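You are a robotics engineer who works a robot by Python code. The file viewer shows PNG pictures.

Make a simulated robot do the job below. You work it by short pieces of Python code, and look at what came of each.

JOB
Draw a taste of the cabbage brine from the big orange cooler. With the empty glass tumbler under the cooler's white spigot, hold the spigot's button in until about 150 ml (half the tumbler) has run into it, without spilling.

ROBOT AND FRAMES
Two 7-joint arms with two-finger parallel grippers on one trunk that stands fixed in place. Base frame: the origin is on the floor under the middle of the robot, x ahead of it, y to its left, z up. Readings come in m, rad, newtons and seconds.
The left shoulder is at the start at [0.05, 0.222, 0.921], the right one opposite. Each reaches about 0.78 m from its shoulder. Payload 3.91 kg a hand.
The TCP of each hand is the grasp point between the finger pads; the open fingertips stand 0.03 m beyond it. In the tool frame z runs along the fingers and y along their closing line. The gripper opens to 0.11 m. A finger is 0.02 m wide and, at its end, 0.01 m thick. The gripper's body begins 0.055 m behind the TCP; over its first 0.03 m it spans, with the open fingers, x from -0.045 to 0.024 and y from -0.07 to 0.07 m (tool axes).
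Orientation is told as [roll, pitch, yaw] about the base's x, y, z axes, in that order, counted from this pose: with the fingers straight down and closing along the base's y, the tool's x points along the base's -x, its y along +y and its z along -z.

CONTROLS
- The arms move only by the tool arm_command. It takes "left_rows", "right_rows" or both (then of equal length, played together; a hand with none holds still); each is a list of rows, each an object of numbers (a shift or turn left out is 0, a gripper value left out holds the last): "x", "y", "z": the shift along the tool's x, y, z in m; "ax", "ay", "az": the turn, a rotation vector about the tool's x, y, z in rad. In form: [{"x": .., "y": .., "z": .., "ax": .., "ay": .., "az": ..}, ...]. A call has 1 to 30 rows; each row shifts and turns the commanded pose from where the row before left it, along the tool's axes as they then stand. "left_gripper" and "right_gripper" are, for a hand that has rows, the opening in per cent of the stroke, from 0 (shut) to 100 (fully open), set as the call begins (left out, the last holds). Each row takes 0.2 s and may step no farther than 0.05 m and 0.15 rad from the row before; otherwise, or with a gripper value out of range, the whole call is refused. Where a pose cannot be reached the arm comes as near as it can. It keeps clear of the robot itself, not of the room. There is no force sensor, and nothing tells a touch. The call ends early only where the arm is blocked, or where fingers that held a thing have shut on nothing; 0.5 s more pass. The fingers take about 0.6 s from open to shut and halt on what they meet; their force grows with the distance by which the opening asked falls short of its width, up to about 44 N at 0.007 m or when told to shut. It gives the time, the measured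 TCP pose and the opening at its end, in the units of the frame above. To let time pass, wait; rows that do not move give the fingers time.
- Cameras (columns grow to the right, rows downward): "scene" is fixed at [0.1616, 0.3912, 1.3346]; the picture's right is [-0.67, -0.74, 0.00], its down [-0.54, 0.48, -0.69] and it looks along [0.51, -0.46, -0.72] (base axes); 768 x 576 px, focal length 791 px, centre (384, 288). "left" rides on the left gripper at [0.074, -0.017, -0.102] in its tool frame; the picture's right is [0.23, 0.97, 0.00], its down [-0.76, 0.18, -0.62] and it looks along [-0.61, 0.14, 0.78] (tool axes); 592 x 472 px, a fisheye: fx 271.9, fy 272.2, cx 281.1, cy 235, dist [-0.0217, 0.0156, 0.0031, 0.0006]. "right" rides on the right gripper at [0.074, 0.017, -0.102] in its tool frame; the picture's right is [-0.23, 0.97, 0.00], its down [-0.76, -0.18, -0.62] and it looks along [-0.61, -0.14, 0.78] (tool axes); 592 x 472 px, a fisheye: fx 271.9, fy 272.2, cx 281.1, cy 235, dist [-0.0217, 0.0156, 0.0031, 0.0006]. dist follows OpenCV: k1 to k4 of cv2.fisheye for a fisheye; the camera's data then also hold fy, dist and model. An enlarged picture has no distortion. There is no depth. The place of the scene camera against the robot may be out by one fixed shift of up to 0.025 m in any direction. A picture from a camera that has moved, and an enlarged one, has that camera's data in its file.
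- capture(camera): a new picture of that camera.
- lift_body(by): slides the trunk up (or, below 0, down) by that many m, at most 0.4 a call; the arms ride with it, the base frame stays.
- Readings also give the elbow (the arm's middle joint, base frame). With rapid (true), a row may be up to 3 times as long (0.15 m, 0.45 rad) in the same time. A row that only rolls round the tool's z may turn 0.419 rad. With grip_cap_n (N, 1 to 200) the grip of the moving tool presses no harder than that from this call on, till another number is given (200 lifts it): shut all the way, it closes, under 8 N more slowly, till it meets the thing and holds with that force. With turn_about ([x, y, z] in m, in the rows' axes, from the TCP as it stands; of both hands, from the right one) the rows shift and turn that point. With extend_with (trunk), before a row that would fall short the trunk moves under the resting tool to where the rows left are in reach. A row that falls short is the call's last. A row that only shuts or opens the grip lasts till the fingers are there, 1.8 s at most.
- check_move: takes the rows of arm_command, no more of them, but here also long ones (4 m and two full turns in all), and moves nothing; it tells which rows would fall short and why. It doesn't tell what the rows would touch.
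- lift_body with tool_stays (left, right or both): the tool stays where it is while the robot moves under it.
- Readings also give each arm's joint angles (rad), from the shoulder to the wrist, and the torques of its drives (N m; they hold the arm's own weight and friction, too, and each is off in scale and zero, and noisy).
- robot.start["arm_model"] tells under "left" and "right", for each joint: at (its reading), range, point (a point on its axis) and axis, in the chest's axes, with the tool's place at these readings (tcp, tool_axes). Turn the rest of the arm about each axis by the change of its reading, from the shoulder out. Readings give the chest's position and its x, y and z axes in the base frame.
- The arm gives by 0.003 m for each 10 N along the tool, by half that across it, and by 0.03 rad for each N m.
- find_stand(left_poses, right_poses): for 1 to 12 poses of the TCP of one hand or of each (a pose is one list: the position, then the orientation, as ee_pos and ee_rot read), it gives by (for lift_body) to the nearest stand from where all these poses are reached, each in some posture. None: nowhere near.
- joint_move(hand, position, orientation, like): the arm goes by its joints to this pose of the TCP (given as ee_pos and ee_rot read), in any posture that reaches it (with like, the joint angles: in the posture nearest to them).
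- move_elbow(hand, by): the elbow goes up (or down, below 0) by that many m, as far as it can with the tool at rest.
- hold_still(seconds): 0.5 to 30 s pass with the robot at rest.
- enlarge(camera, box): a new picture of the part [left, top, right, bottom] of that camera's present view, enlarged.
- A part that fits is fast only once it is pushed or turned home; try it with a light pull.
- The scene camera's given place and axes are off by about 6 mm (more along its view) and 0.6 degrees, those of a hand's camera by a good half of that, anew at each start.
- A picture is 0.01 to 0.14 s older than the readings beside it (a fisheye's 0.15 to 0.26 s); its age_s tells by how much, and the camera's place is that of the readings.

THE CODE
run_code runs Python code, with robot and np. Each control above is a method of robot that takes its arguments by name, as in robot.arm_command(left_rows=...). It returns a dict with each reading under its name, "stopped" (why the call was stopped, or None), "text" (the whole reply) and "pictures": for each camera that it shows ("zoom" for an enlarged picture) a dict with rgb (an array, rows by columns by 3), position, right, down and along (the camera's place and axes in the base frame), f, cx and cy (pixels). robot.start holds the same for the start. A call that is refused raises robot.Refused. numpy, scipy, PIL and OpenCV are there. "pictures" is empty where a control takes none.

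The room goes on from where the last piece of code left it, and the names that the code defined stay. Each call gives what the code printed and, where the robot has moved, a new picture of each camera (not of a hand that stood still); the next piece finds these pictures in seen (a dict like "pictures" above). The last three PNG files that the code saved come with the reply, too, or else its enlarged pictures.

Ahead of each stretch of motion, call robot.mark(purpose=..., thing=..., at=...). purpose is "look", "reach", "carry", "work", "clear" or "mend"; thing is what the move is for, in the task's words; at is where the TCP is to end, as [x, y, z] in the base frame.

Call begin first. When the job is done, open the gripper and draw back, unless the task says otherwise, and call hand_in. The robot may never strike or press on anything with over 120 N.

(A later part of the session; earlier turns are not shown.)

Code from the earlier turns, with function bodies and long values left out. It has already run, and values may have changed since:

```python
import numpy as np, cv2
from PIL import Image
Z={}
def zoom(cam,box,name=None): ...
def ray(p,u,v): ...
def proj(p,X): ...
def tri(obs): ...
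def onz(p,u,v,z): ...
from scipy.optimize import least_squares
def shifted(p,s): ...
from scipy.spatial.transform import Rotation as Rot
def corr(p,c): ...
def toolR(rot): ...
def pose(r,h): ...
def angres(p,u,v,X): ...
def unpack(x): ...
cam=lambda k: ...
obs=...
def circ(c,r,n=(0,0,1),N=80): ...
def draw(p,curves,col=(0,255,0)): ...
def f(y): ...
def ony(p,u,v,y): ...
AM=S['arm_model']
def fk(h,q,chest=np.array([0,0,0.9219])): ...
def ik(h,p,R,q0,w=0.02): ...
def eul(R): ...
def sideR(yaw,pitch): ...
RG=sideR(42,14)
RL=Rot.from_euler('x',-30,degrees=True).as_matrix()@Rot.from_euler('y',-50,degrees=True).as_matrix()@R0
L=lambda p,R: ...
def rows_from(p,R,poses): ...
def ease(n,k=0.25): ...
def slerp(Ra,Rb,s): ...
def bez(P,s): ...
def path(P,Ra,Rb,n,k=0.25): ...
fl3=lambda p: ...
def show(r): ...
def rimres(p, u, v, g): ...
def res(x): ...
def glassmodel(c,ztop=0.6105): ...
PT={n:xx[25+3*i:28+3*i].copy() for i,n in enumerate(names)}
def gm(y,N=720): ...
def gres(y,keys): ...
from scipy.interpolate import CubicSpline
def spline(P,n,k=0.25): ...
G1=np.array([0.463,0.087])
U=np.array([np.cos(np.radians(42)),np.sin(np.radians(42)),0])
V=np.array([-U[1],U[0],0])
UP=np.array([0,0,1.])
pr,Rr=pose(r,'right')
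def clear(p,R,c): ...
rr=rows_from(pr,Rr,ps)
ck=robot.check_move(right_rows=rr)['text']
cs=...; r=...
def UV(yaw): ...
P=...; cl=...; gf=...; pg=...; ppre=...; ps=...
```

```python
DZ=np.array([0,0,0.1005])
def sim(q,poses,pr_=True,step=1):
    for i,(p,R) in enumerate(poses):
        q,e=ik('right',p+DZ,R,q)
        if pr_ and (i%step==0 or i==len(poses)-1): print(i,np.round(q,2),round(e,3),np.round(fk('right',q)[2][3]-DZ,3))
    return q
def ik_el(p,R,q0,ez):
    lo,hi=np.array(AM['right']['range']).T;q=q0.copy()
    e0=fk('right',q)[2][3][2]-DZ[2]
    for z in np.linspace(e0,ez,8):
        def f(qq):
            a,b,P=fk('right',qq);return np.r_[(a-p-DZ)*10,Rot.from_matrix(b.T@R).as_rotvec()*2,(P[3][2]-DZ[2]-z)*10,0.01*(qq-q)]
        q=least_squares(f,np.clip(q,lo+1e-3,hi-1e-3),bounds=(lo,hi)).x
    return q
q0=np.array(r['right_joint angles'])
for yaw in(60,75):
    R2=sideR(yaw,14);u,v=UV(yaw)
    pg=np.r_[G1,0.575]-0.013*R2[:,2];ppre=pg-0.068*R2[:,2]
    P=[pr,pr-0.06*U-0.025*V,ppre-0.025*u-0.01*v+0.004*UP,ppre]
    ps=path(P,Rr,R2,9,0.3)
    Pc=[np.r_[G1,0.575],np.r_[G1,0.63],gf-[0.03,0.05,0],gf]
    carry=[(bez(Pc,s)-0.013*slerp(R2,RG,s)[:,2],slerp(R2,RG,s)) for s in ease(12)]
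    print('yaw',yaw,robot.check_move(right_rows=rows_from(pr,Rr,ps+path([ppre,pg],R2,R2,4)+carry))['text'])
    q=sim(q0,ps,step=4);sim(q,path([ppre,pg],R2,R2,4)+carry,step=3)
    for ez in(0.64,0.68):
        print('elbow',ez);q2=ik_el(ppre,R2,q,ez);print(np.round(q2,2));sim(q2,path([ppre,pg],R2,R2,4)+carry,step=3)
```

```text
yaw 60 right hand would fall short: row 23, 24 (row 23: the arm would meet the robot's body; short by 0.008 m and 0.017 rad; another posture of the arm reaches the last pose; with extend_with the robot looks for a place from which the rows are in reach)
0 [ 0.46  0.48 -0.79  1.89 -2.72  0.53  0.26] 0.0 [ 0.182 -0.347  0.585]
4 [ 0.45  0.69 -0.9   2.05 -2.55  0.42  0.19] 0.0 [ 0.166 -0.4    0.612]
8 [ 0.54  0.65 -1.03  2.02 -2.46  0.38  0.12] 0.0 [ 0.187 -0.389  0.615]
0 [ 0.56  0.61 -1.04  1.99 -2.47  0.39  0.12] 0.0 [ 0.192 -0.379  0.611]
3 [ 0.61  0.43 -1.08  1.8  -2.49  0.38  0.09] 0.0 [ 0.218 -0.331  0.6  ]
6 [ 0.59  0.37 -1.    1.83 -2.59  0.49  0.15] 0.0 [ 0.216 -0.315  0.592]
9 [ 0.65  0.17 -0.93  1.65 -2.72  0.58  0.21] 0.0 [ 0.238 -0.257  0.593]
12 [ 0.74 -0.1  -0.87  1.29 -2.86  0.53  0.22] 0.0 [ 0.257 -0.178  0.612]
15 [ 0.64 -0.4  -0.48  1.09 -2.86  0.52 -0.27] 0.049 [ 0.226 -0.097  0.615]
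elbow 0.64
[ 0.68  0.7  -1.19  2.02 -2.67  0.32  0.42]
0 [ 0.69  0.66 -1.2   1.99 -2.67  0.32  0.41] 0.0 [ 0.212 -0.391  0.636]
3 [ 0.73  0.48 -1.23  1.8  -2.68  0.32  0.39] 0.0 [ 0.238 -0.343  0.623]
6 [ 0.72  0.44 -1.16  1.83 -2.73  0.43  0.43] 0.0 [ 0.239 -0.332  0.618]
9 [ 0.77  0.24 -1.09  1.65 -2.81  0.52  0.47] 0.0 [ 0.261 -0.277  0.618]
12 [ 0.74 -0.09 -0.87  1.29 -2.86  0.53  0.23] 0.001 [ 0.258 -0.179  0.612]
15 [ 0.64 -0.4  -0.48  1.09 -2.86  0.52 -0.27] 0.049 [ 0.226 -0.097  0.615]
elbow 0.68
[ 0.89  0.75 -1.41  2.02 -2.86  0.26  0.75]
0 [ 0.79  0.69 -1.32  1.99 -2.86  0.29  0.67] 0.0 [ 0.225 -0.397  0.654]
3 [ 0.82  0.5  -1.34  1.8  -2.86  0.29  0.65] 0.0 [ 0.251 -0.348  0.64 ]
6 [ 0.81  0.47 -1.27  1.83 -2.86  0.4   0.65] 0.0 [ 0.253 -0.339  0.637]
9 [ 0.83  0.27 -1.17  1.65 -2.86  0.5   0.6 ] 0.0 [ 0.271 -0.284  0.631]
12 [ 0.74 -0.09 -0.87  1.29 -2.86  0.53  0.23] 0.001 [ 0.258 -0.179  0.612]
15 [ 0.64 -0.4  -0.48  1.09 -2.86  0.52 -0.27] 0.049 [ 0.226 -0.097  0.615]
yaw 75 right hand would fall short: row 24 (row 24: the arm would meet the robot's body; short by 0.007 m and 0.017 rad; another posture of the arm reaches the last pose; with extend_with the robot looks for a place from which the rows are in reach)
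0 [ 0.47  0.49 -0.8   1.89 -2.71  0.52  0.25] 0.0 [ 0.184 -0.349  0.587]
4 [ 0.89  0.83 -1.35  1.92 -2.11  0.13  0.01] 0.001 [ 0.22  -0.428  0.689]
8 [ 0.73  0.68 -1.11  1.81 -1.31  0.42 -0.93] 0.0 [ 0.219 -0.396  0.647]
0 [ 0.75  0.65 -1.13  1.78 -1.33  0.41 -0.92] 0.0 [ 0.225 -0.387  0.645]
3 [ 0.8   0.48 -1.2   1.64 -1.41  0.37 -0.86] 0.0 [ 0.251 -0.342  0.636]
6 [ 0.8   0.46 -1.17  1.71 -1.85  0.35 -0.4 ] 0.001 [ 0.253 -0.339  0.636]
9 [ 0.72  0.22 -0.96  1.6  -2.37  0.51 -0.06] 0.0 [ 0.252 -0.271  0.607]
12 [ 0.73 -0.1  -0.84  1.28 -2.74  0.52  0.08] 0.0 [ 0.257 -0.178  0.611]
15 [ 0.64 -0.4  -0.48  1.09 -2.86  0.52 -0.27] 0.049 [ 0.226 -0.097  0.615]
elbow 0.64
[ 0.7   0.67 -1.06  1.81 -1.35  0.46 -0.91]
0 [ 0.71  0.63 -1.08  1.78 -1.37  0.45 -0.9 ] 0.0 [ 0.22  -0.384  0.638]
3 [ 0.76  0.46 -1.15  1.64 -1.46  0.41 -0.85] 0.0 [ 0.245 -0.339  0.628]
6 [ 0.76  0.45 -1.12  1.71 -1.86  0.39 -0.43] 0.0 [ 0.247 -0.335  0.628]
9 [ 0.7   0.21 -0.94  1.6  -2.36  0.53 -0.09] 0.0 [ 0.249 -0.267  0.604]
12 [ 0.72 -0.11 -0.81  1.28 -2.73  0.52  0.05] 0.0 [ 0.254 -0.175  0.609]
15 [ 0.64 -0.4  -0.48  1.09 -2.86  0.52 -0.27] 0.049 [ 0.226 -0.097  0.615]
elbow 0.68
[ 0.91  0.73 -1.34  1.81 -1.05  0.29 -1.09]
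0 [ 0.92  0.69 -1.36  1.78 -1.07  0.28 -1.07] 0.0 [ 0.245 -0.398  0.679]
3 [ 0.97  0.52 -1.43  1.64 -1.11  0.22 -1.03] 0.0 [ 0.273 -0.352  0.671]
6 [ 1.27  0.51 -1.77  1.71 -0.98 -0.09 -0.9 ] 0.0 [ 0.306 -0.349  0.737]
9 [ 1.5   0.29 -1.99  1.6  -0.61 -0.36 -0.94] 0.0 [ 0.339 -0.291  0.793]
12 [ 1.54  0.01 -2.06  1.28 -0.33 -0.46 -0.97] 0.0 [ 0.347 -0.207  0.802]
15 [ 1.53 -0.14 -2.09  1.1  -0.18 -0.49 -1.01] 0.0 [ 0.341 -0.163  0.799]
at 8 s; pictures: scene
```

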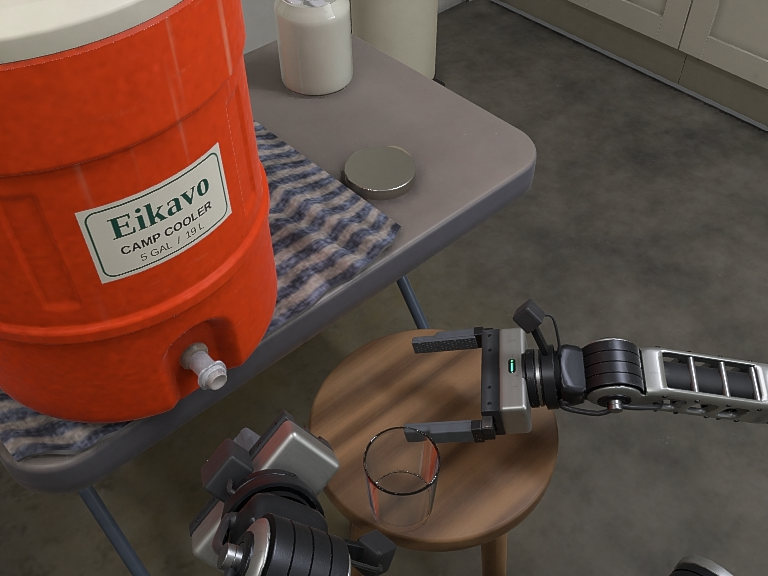

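```python
OFF=0.016
for yaw,yf in((62,55),(62,58),(62,62)):
    R2=sideR(yaw,14);RF=sideR(yf,14);u,v=UV(yaw)
    pg=np.r_[G1,0.575]-OFF*R2[:,2];ppre=pg-0.064*R2[:,2]
    P=[pr,pr-0.06*U-0.025*V,ppre-0.025*u-0.01*v+0.004*UP,ppre]
    ps=path(P,Rr,R2,9,0.3)
    Pc=[np.r_[G1,0.575],np.r_[G1,0.63],gf-[0.05,0.03,0],gf]
    carry=[(bez(Pc,s)-OFF*slerp(R2,RF,s)[:,2],slerp(R2,RF,s)) for s in ease(12)]
    extra=[(carry[-1][0]+[-0.005,0.015,0.005],RF)]
    allp=ps+path([ppre,pg],R2,R2,4)+carry
    print('yaw',yaw,yf,robot.check_move(right_rows=rows_from(pr,Rr,allp+extra))['text'])
    sim(q0,allp,step=6)
    t=carry[-1][0];print('finger x',[(t+RF@np.array(a)).round(4) for a in([0.01,0.048,0.03],[-0.01,0.048,0.03],[0.01,0.052,0.005],[0.024,0.07,-0.055],[0.074,0.017,-0.102])])
```

```text
yaw 62 55 every row is in reach
0 [ 0.46  0.48 -0.79  1.89 -2.72  0.53  0.26] 0.0 [ 0.183 -0.347  0.585]
6 [ 0.56  0.69 -1.04  2.03 -2.43  0.36  0.11] 0.0 [ 0.187 -0.398  0.623]
12 [ 0.67  0.47 -1.13  1.79 -2.4   0.34  0.06] 0.0 [ 0.226 -0.34   0.612]
18 [ 0.77  0.25 -1.06  1.63 -2.46  0.47  0.12] 0.0 [ 0.261 -0.28   0.619]
24 [ 1.02 -0.05 -1.17  1.03 -2.24  0.28 -0.01] 0.0 [ 0.307 -0.188  0.673]
finger x [array([0.6485, 0.1876, 0.6283]), array([0.6457, 0.1836, 0.6089]), array([0.6379, 0.1654, 0.6344]), array([0.6212, 0.1102, 0.6625]), array([0.5585, 0.1131, 0.7223])]
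yaw 62 58 every row is in reach
0 [ 0.46  0.48 -0.79  1.89 -2.72  0.53  0.26] 0.0 [ 0.183 -0.347  0.585]
6 [ 0.56  0.69 -1.04  2.03 -2.43  0.36  0.11] 0.0 [ 0.187 -0.398  0.623]
12 [ 0.67  0.47 -1.13  1.79 -2.4   0.34  0.06] 0.0 [ 0.226 -0.34   0.612]
18 [ 0.81  0.27 -1.1   1.62 -2.4   0.44  0.09] 0.0 [ 0.267 -0.285  0.627]
24 [ 1.1  -0.03 -1.29  1.   -1.92  0.22 -0.21] 0.0 [ 0.317 -0.194  0.691]
finger x [array([0.6492, 0.1901, 0.6283]), array([0.6466, 0.186 , 0.6089]), array([0.6397, 0.1674, 0.6344]), array([0.6259, 0.1114, 0.6625]), array([0.5632, 0.1111, 0.7223])]
yaw 62 62 every row is in reach
0 [ 0.46  0.48 -0.79  1.89 -2.72  0.53  0.26] 0.0 [ 0.183 -0.347  0.585]
6 [ 0.56  0.69 -1.04  2.03 -2.43  0.36  0.11] 0.0 [ 0.187 -0.398  0.623]
12 [ 0.67  0.47 -1.13  1.79 -2.4   0.34  0.06] 0.0 [ 0.226 -0.34   0.612]
18 [ 0.86  0.3  -1.15  1.6  -2.29  0.4   0.05] 0.0 [ 0.275 -0.292  0.638]
24 [ 1.06 -0.06 -1.17  0.94 -1.58  0.32 -0.68] 0.0 [ 0.312 -0.187  0.682]
finger x [array([0.6499, 0.1936, 0.6283]), array([0.6476, 0.1893, 0.6089]), array([0.642 , 0.1703, 0.6344]), array([0.6322, 0.1134, 0.6625]), array([0.5697, 0.1087, 0.7223])]
at 8 s; pictures: scene
```

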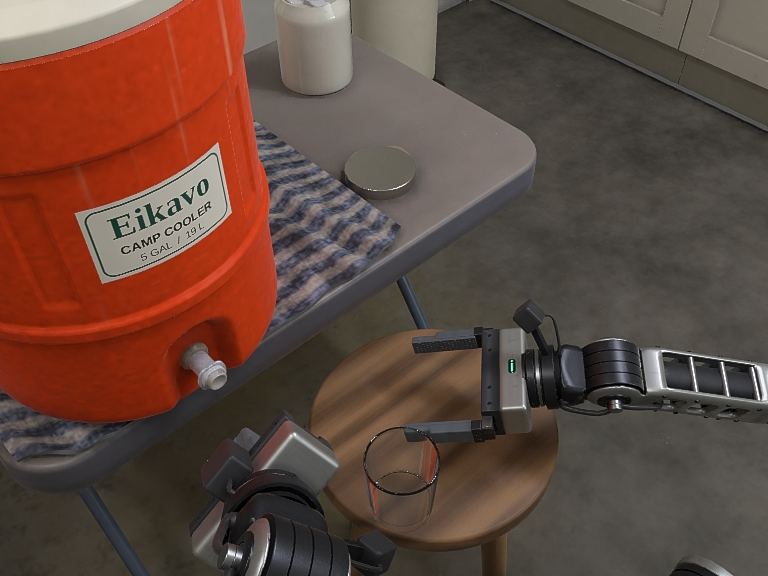

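```python
R2=sideR(62,14);RF=sideR(55,14);u,v=UV(62);GZ=0.567
pg=np.r_[G1,GZ]-OFF*R2[:,2];ppre=pg-0.064*R2[:,2]
P=[pr,pr-0.06*U-0.025*V,ppre-0.025*u-0.01*v+0.006*UP,ppre]
ps=path(P,Rr,R2,10,0.3)
cl=[clear(bez(P,s),slerp(Rr,R2,s),G1) for s in np.linspace(0,1,21)];print(np.round(cl,3))
rr=rows_from(pr,Rr,ps)
assert min(cl[1:])>cl[0] and min(cl[4:])>0.008
robot.mark(purpose='mend',thing='glass tumbler',at=fl3(ppre))
r=robot.arm_command(right_rows=rr);show(r);print(ppre,eul(R2))
zoom('right',[170,70,400,300],'r_gl3');zoom('scene',[330,405,520,545],'s_gl3')
cs=gm(np.r_[G1,0.6095,0,0],80)
Image.fromarray(np.hstack([draw(cam('s_gl3'),cs)[:576],draw(cam('r_gl3'),cs)[:576]])).save('a.png')
```

```text
[-0.003  0.     0.004  0.007  0.01   0.013  0.015  0.017  0.019  0.021
  0.023  0.024  0.025  0.026  0.027  0.028  0.03   0.031  0.032  0.032
  0.032]
stopped: None t 9.9
left [0.4914, 0.2353, 0.7531] [-0.729, -0.722, 0.537] 0.0 q [1.693, 1.306, -1.564, 2.178, 1.114, -0.815, 1.332] tq [7.64, -0.02, 6.13, -0.46, -0.39, 0.71, -0.09] el [0.1457, 0.5033, 0.8337]
right [0.4292, 0.0184, 0.5868] [-0.005, 1.33, -2.069] 0.1102 q [0.569, 0.653, -1.059, 1.972, -2.314, 0.335, -0.017] tq [8.18, 0.76, 5.49, 4.91, -0.04, -0.96, 0.0] el [0.1898, -0.3889, 0.6201]
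chest [-0.0003, 0.0001, 0.8212]
[0.4266 0.0185 0.5864] [-0.      1.3265 -2.0595]
at 10 s; pictures: scene, right, a.png
```

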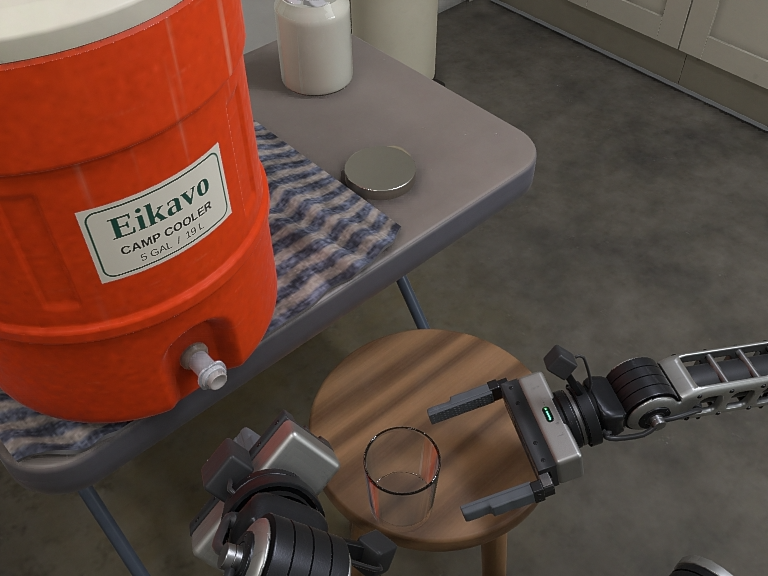

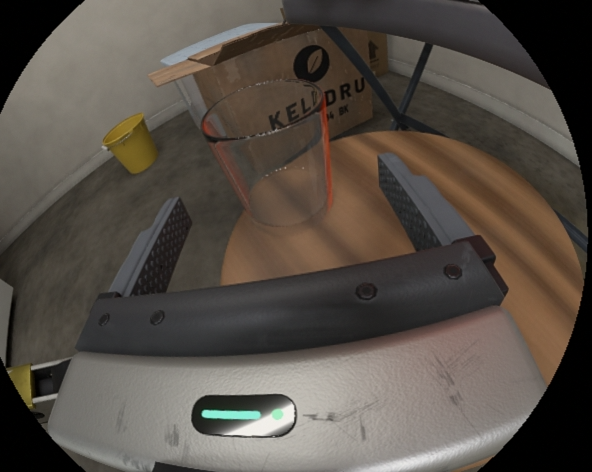

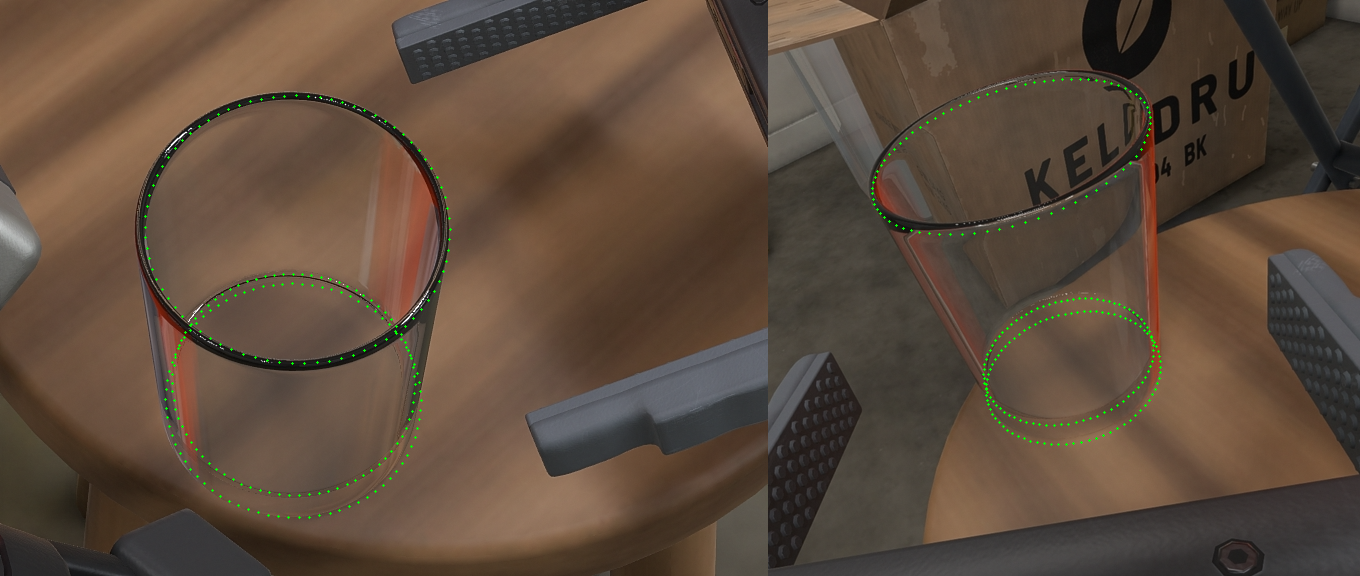

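```python
G1=np.array([0.463,0.0885]);GZ=0.568
pg=np.r_[G1,GZ]-OFF*R2[:,2]
pr,Rr=pose(r,'right')
robot.mark(purpose='reach',thing='glass tumbler',at=fl3(pg))
r=robot.arm_command(right_rows=rows_from(pr,Rr,path([pr,pg],Rr,R2,5,0.4)));show(r);print(pg,eul(R2))
zoom('right',[150,70,420,330],'r_gl4');zoom('scene',[330,405,520,545],'s_gl4')
cs=gm(np.r_[G1,0.611,0,0],80)
Image.fromarray(np.hstack([draw(cam('s_gl4'),cs)[:576],draw(cam('r_gl4'),cs)[:576]])).save('a.png')
```

```text
stopped: None t 11.4
left [0.4914, 0.2353, 0.7531] [-0.729, -0.722, 0.537] 0.0 q [1.693, 1.306, -1.564, 2.178, 1.115, -0.815, 1.332] tq [7.97, -0.42, 6.31, -0.61, -0.4, 0.7, -0.07] el [0.1457, 0.5033, 0.8337]
right [0.4549, 0.0746, 0.5727] [-0.013, 1.321, -2.066] 0.1102 q [0.627, 0.445, -1.093, 1.773, -2.332, 0.36, -0.054] tq [9.19, -0.62, 5.38, 4.85, -0.11, -0.85, 0.03] el [0.2185, -0.3334, 0.6031]
chest [-0.0003, 0.0001, 0.8212]
[0.4557 0.0748 0.5719] [-0.      1.3265 -2.0595]
at 11 s; pictures: scene, right, a.png
```

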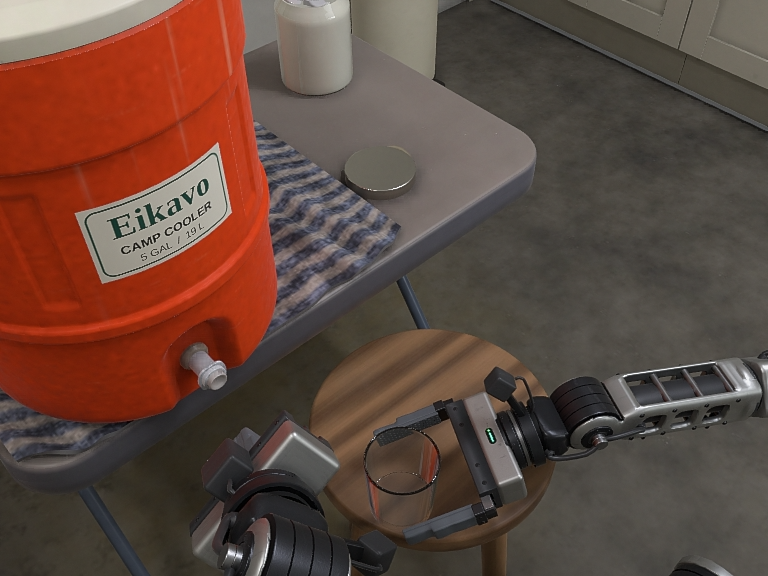

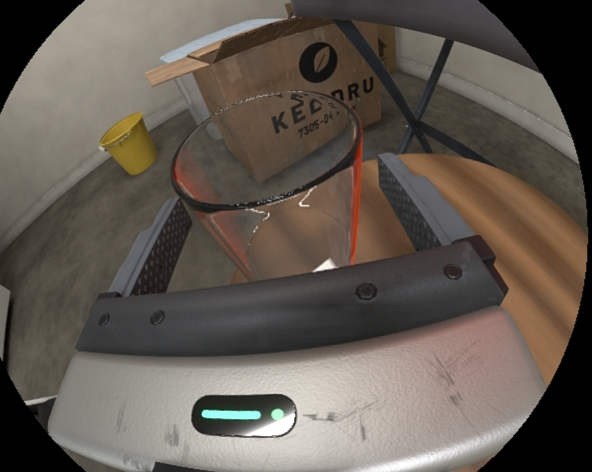

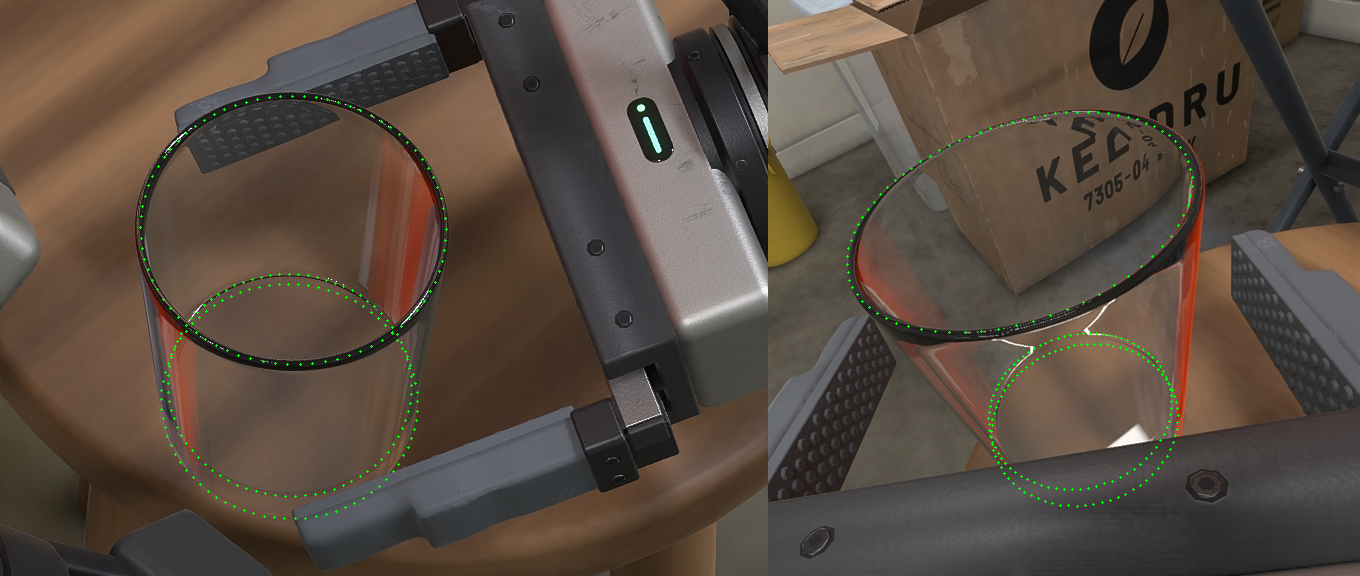

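```python
r=robot.arm_command(right_rows=[{'x':0.0}],right_gripper=0,grip_cap_n=28);show(r);SG=r
zoom('right',[150,70,420,330],'r_gl5');zoom('scene',[330,405,520,545],'s_gl5')
Image.fromarray(np.hstack([draw(cam('s_gl5'),cs)[:576],draw(cam('r_gl5'),cs)[:576]])).save('a.png')
# table edge from the low right-hand view and others
for k,pp in {'r_1':[(200,37),(300,24),(400,22),(200,69),(300,66),(400,70)]}.items():
    for u_,v_ in pp:
        o,d=ray(cam(k),u_,v_);print(u_,v_,o+d*(0.652-o[0])/d[0])
obs2=obs+[('r_1',200,69),('r_1',300,66),('r_1',400,70),('l_1',230,63),('l_1',330,146),('l_1',170,23)]
def f(y):
    out=[]
    for k,u_,v_ in obs2:
        o,d=ray(cam(k),u_,v_);t=np.array([y[1],1,0]);n=np.cross(d,t);n/=np.linalg.norm(n);out.append(n@(np.array([y[0],0.2,y[2]])-o))
    return out
r2=least_squares(f,[0.65,0,0.62]);print('table bottom edge',r2.x,r2.fun)
```

```text
stopped: None t 12.9
left [0.4914, 0.2353, 0.7531] [-0.729, -0.722, 0.537] 0.0 q [1.693, 1.306, -1.564, 2.178, 1.115, -0.815, 1.332] tq [7.92, -0.43, 6.07, -0.47, -0.37, 0.63, -0.11] el [0.1457, 0.5033, 0.8337]
right [0.4544, 0.0738, 0.5726] [-0.007, 1.328, -2.06] 0.0755 q [0.621, 0.443, -1.091, 1.772, -2.334, 0.349, -0.059] tq [8.79, -1.28, 4.53, 4.96, 0.01, -0.87, -0.02] el [0.2178, -0.336, 0.6028]
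chest [-0.0003, 0.0001, 0.8212]
200 37 [0.652  0.2052 0.6563]
300 24 [0.652  0.0654 0.6547]
400 22 [ 0.652  -0.0165  0.6582]
200 69 [0.652  0.2314 0.6133]
300 66 [0.652  0.0749 0.6148]
400 70 [ 0.652  -0.0156  0.6219]
table bottom edge [ 0.6463 -0.0049  0.6181] [-0.0001  0.     -0.0013 -0.0003 -0.0004 -0.0007  0.0008  0.0008  0.0007
  0.0021  0.0011 -0.0052  0.0015 -0.0029  0.0036]
at 13 s; pictures: scene, right, a.png
```

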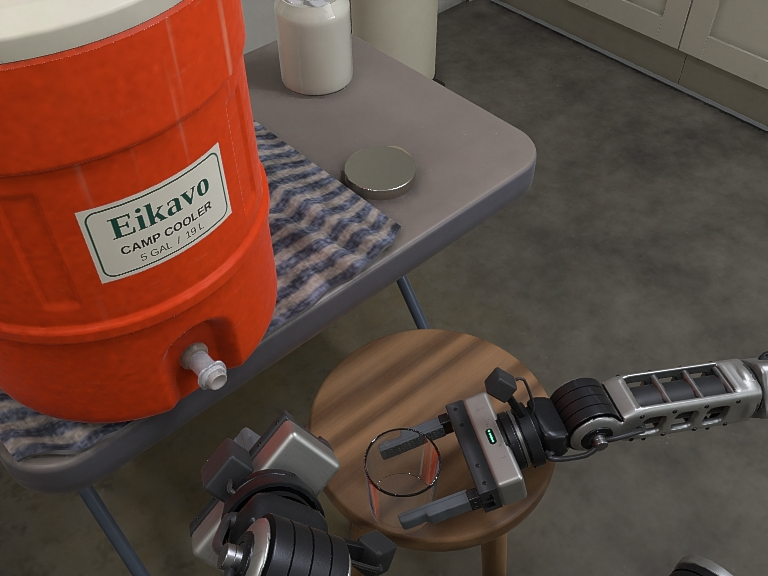

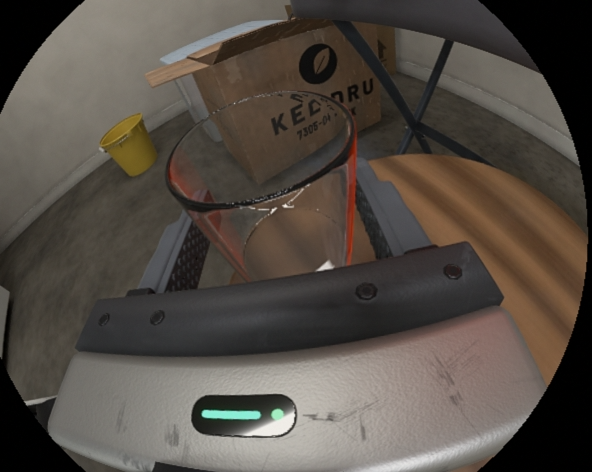

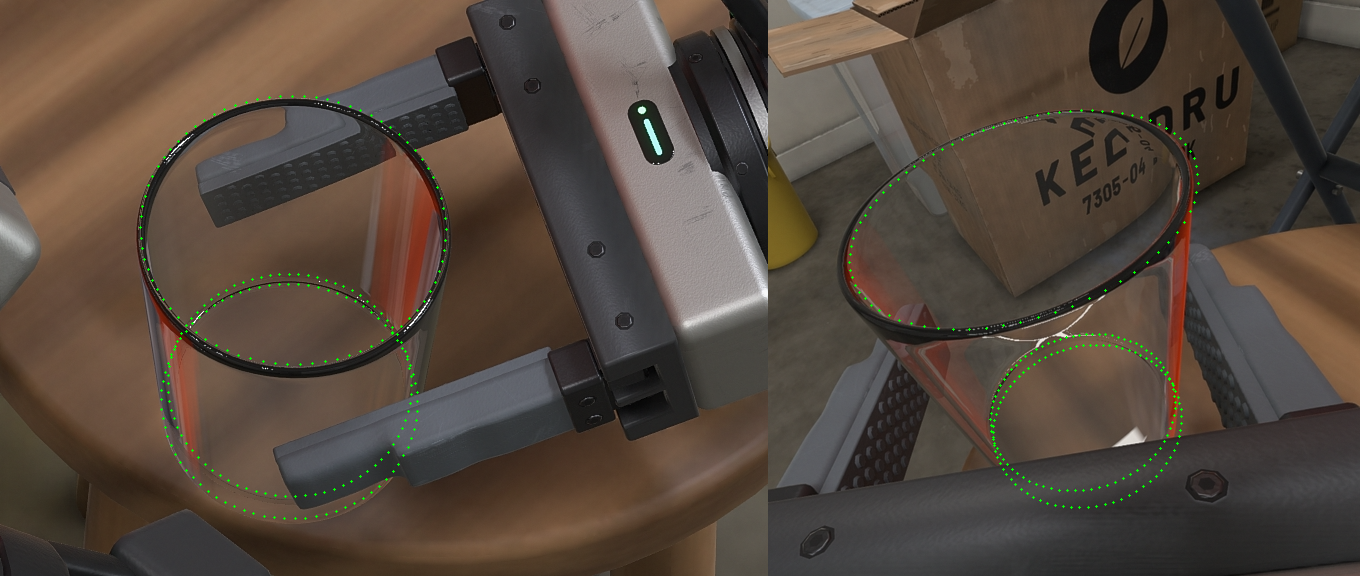

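```python
pr,Rr=pose(SG,'right')
rim_w=np.array([0.4613,0.0890,0.611]);rim_t=Rr.T@(rim_w-pr);up_t=Rr.T@UP;print(rim_t,up_t)
RF=Rot.from_euler('z',-8,degrees=True).as_matrix()@Rr
tgt=np.array([0.590,0.201,0.652])
Pc=[rim_w,rim_w+[0,0,0.05],tgt-[0.05,0.035,0],tgt]
carry=[(bez(Pc,s)-slerp(Rr,RF,s)@rim_t,slerp(Rr,RF,s)) for s in ease(12,0.3)]
ck=robot.check_move(right_rows=rows_from(pr,Rr,carry+[(carry[-1][0]+[0.012,0.004,0],RF)]))['text'];print(ck)
assert 'every row is in reach' in ck
robot.mark(purpose='carry',thing='glass tumbler',at=fl3(carry[-1][0]+[0.01,0,0]))
r=robot.arm_command(right_rows=rows_from(pr,Rr,carry));show(r);print(carry[-1][0],eul(RF));S6=r
pr,Rr=pose(r,'right')
def held(r):
    p,R=pose(r,'right');n=R@up_t;return np.r_[p+R@rim_t,n[:2]/n[2]]
print(held(r))
zoom('right',[150,10,430,300],'r_gl6');zoom('scene',[160,325,340,495],'s_gl6');zoom('left',[215,20,405,210],'l_gl6')
cs=gm(held(r),80)+[circ(PT['btn'],0.0092,[1,0,0],30),np.array([PT['nzR'],PT['nzL']])]
Image.fromarray(np.hstack([draw(cam(k),cs)[:576] for k in('s_gl6','r_gl6','l_gl6')])).save('a.png')
```

```text
[ 0.0413 -0.001   0.0069] [ 0.9707 -0.0017 -0.2404]
every row is in reach
stopped: None t 15.6
left [0.4915, 0.2354, 0.753] [-0.729, -0.722, 0.537] 0.0 q [1.693, 1.306, -1.564, 2.178, 1.115, -0.817, 1.332] tq [7.97, -0.05, 5.74, -0.49, -0.39, 0.72, -0.07] el [0.1457, 0.5033, 0.8337]
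right [0.5817, 0.1902, 0.6125] [-0.001, 1.323, -2.194] 0.0754 q [0.909, -0.077, -1.047, 1.075, -2.361, 0.337, -0.056] tq [14.04, -4.5, 5.39, 5.57, -0.04, -1.46, 0.02] el [0.2896, -0.1813, 0.6473]
chest [-0.0002, 0.0002, 0.8211]
[0.5811 0.1869 0.6136] [-0.007   1.328  -2.1996]
[0.5907 0.2045 0.6508 0.0017 0.0049]
at 16 s; pictures: scene, right, a.png
```

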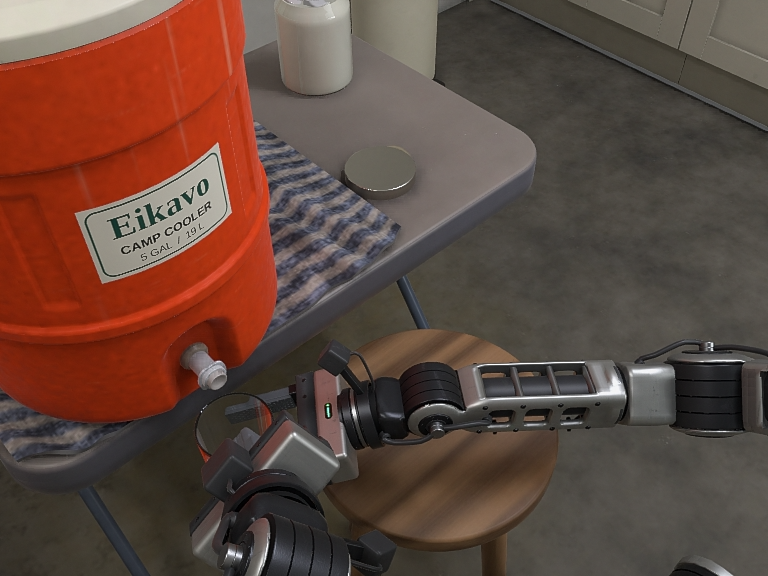

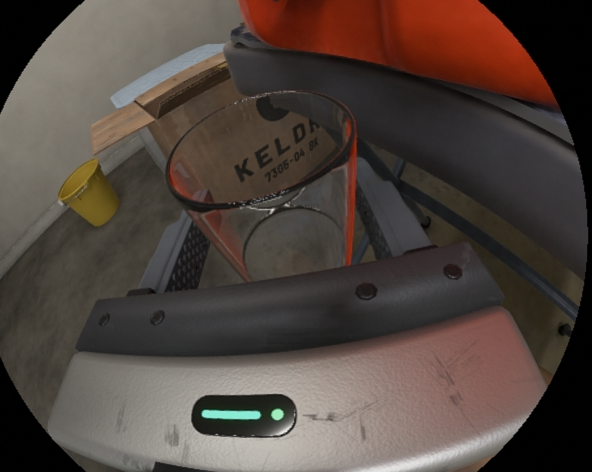

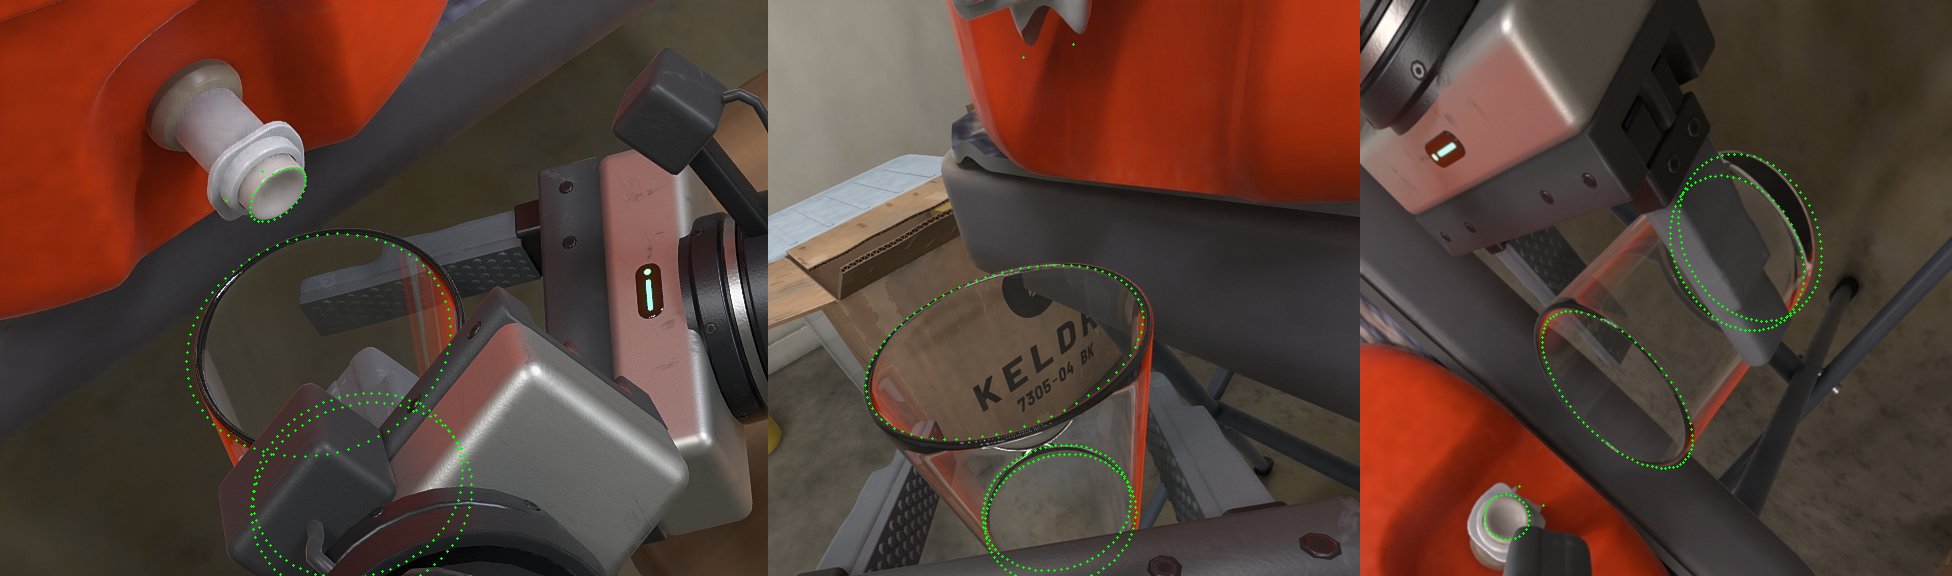

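```python
obs3=[('s_gl6',0,441),('s_gl6',400,196),('s_gl6',600,68),('r_gl6',420,372),('r_gl6',590,418),('l_gl6',10,160),('l_gl6',150,290),('l_gl6',440,547),('r_1',300,66),('r_tow',0,229),('r_tow',430,143),('l_tow2',80,121),('l_tow2',370,180)]
for k,u_,v_ in obs3:
    o,d=ray(cam(k),u_,v_);print(k,np.round(np.degrees(np.arctan2(-d[2],d[0]))),o+d*(0.648-o[0])/d[0])
zoom('right',[180,0,330,40],'r_sp6');zoom('left',[200,40,340,180],'l_t6')
def line(xv,zv): return np.array([[xv,yv,zv] for yv in np.linspace(0.0,0.36,70)])
cs=[line(0.648,0.615),line(0.648,0.655)]
Image.fromarray(np.hstack([draw(cam(k),cs)[:576] for k in('s_gl6','r_gl6','l_t6')])).save('a.png')
Image.fromarray(Z['r_sp6']['rgb']).save('b.png')
```

```text
s_gl6 55.0 [0.648  0.2864 0.6178]
s_gl6 56.0 [0.648  0.1398 0.6054]
s_gl6 56.0 [0.648  0.0554 0.6011]
r_gl6 44.0 [0.648  0.1829 0.611 ]
r_gl6 41.0 [0.648  0.1306 0.6194]
l_gl6 28.0 [0.648  0.0368 0.6173]
l_gl6 28.0 [0.648  0.1251 0.617 ]
l_gl6 29.0 [0.648  0.3252 0.6113]
r_1 22.0 [0.648  0.0716 0.6164]
r_tow 58.0 [ 0.648  -0.1915  0.6187]
r_tow 58.0 [0.648  0.0185 0.6168]
l_tow2 61.0 [0.648  0.1818 0.616 ]
l_tow2 61.0 [0.648  0.3145 0.6155]
at 16 s; pictures: a.png, b.png
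```

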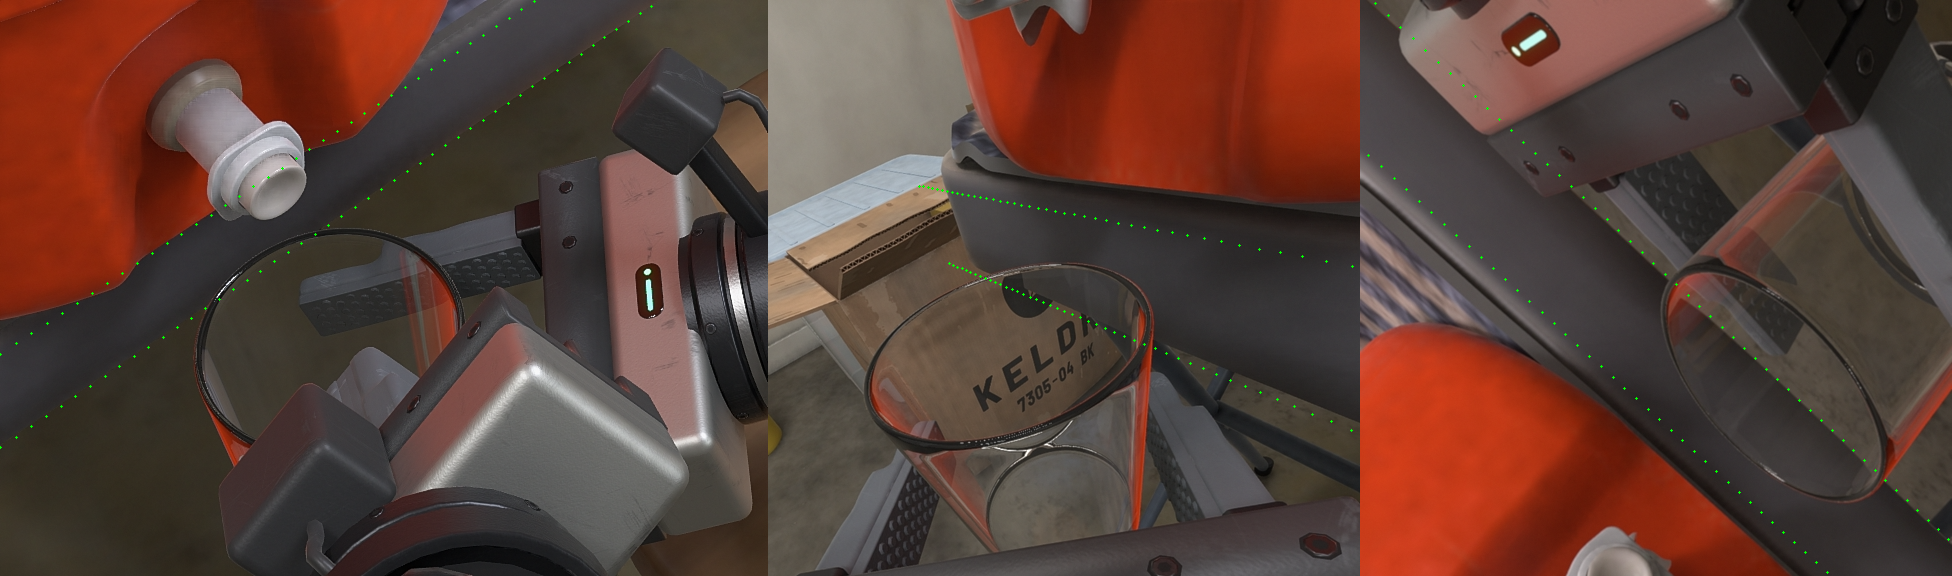

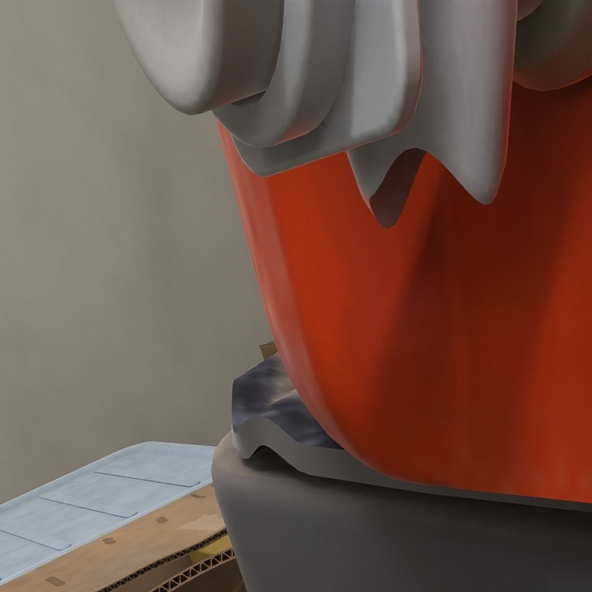

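```python
pr,Rr=pose(r,'right');pL,Rl=pose(r,'left')
TIP=np.array([-0.0097,0,0.03])
BT=np.array([0.596,0.2027,0.717])
pL1=BT-[0.006,0,0]-RL@TIP
pr1=pr+[0.010,-0.001,-0.005]
n=7
rr=rows_from(pr,Rr,path([pr,pr+[0.003,0,-0.005],pr1],Rr,Rr,n,0.4))
lr=rows_from(pL,Rl,path([pL,pL1-[0.025,0,0],pL1],Rl,RL,n,0.4))
ck=robot.check_move(right_rows=rr,left_rows=lr)['text'];print(ck)
assert 'every row is in reach' in ck
robot.mark(purpose='reach',thing="spigot's button",at=fl3(pL1))
r=robot.arm_command(right_rows=rr,left_rows=lr);show(r);print(pL1,pr1);S7=r
print(held(r));pL,Rl=pose(r,'left');print('tip',pL+Rl@TIP)
zoom('right',[130,0,430,300],'r_gl7');zoom('scene',[160,325,340,495],'s_gl7');zoom('left',[200,0,440,240],'l_gl7');zoom('right',[130,0,330,20],'r_sp7');zoom('left',[225,130,325,230],'l_sp7')
cs=gm(held(r),80)+[circ(PT['btn'],0.0092,[1,0,0],30),np.array([PT['nzR'],PT['nzL'],pL+Rl@TIP])]
Image.fromarray(np.hstack([draw(cam(k),cs)[:576] for k in('s_gl7','r_gl7','l_gl7')])).save('a.png')
Image.fromarray(np.hstack([draw(cam(k),cs)[:576] for k in('r_sp7','l_sp7')])).save('b.png')
```

```text
every row is in reach
stopped: None t 17.5
left [0.5585, 0.2092, 0.7283] [-0.729, -0.722, 0.537] 0.0 q [1.663, 1.072, -1.637, 1.927, 1.037, -0.73, 1.37] tq [10.82, 0.2, 6.7, 0.0, -0.43, 0.62, -0.03] el [0.2056, 0.471, 0.8359]
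right [0.5904, 0.1872, 0.6062] [0.001, 1.326, -2.197] 0.0754 q [0.958, -0.072, -1.114, 1.011, -2.26, 0.279, -0.086] tq [14.61, -3.6, 5.17, 5.46, 0.1, -1.64, -0.08] el [0.2957, -0.1839, 0.6601]
chest [0.0003, 0.0003, 0.8201]
[0.5608 0.2086 0.7273] [0.5917 0.1892 0.6075]
[ 0.5994  0.2014  0.6446 -0.0004  0.0028]
tip [0.5877 0.2033 0.7179]
at 17 s; pictures: scene, right, left, a.png, b.png
```

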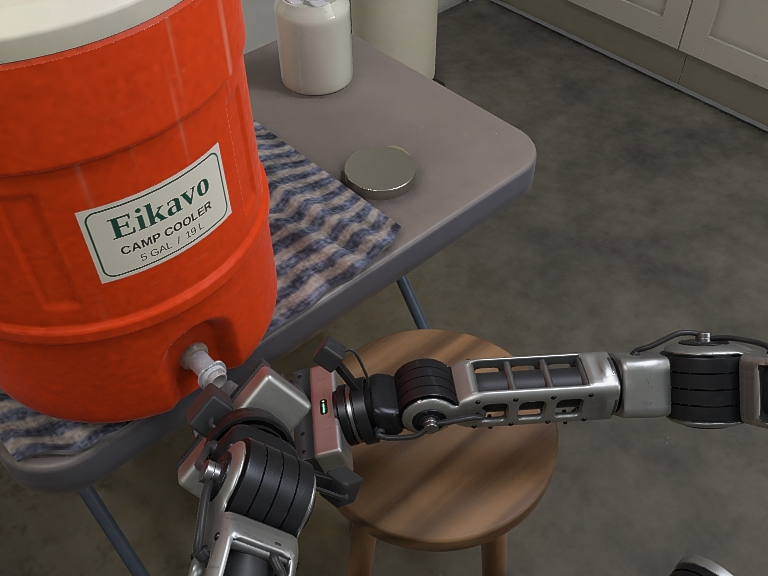

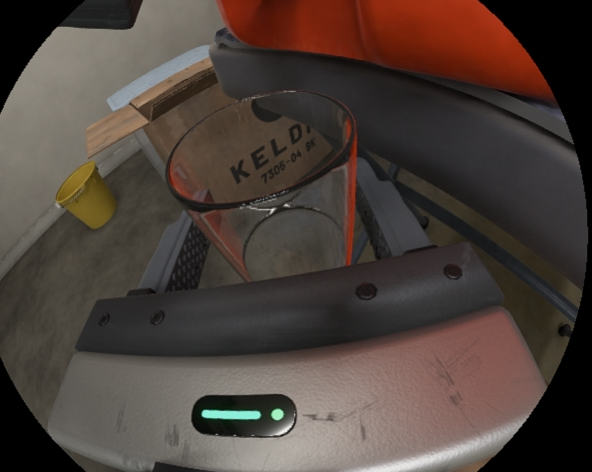

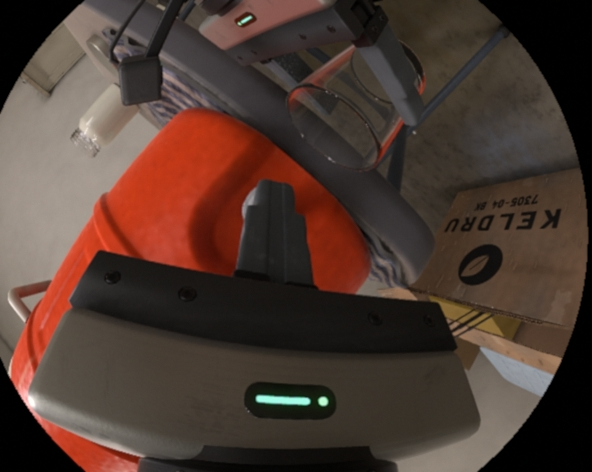

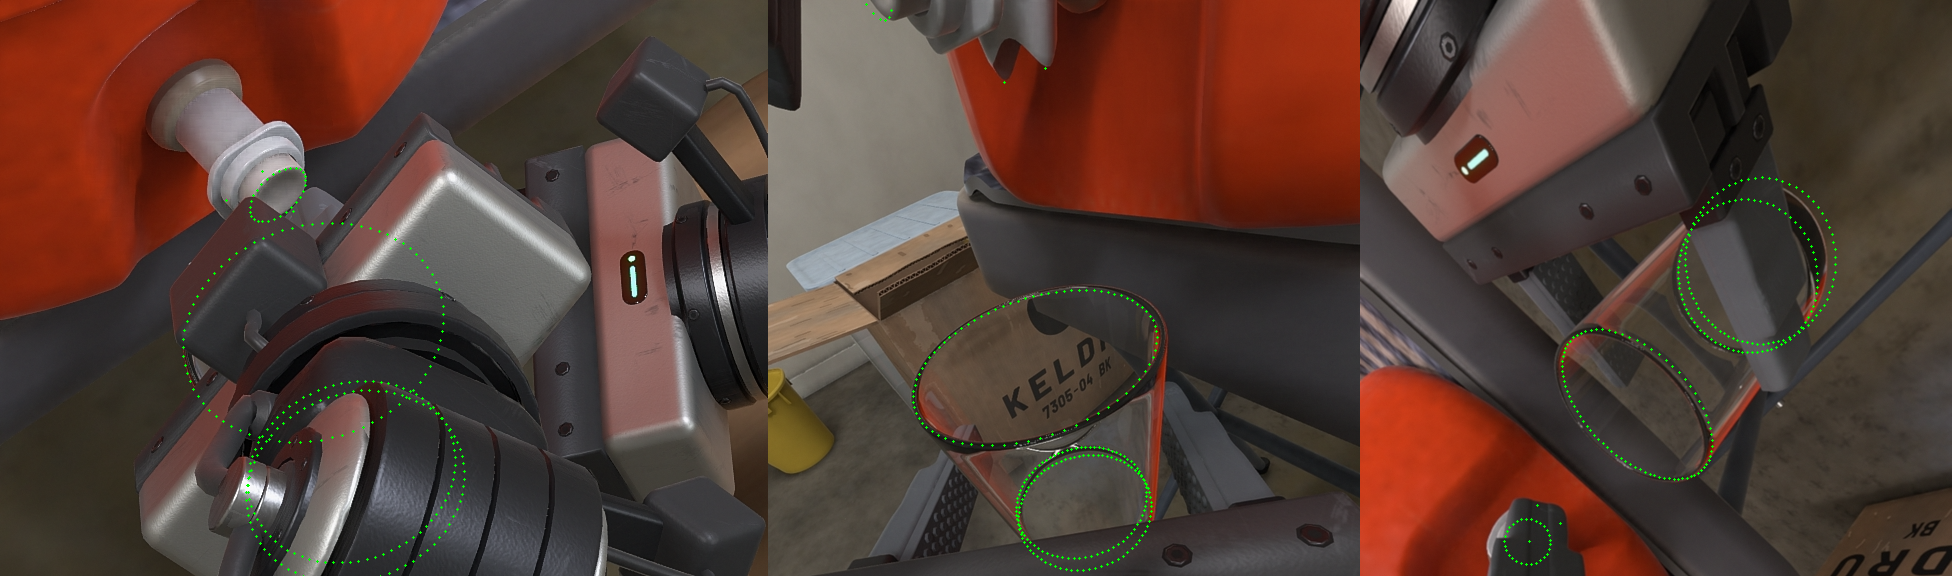

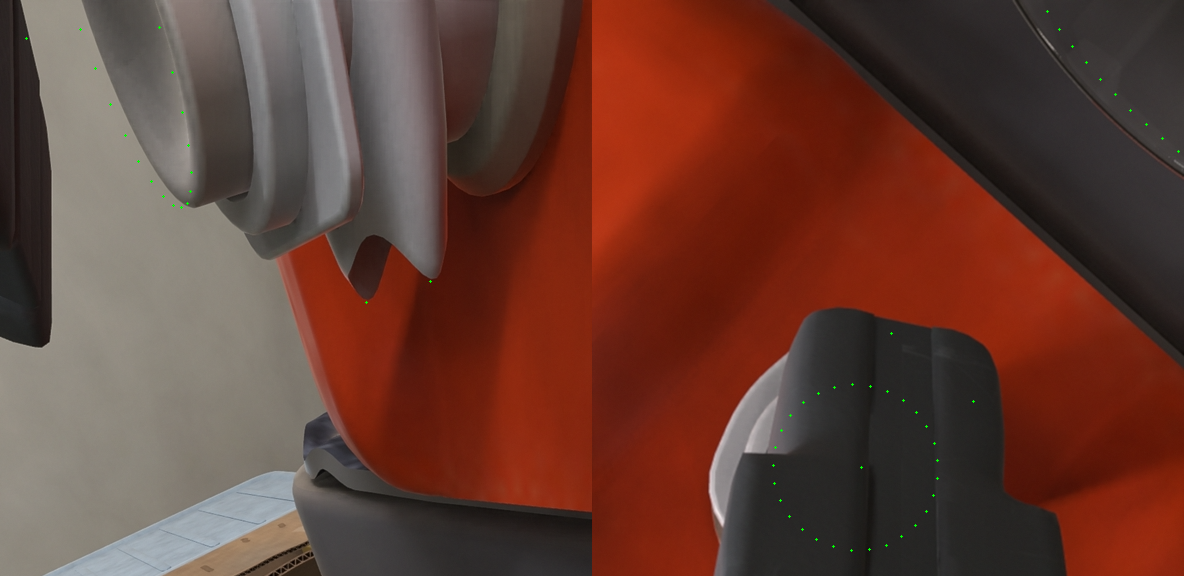

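```python
import time
BOX=[160,60,380,280]
t=time.time();a=robot.enlarge(camera='right',box=BOX);print(time.time()-t,a['text'][:600],a.keys())
Z['r_ref']=a['pictures']['zoom']
ref2=zoom('right',BOX)['rgb']
print('noise',np.abs(ref2.astype(float)-Z['r_ref']['rgb']).mean())
LBOX=[275,20,445,190]
zoom('left',LBOX,'l_ref')
H=held(r)
rin=lambda h:0.033+0.0512*h
vol=lambda h:np.pi*h/3*(rin(0)**2+rin(0)*rin(h)+rin(h)**2)*1e6
def lev(H,h,N=90):
    n=np.array([H[3],H[4],1]);return circ(H[:3]-(0.0811-h)*n,rin(h),(0,0,1),N)
NZ=np.array([0.620,0.2023,0.697])
cs=[gm(H,90)[0]]+[lev(H,h) for h in(0,0.02,0.041)]+[np.array([NZ-[0,0,d] for d in np.linspace(0,0.13,40)])]
Image.fromarray(np.hstack([draw(cam(k),cs) for k in('r_ref','l_ref')])).save('a.png')
Image.fromarray(Z['r_ref']['rgb']).resize((1184,1184)).save('b.png')
Image.fromarray(Z['l_ref']['rgb']).resize((1184,1184)).save('c.png')
```

```text
1.5654728412628174 2.13 times; it has an f, cx and cy of its own dict_keys(['stopped', 'text', '2.13 times; it has an f, cx and cy of its own', 'pictures'])
noise 0.820697703615778
at 17 s; pictures: a.png, b.png, c.png
```

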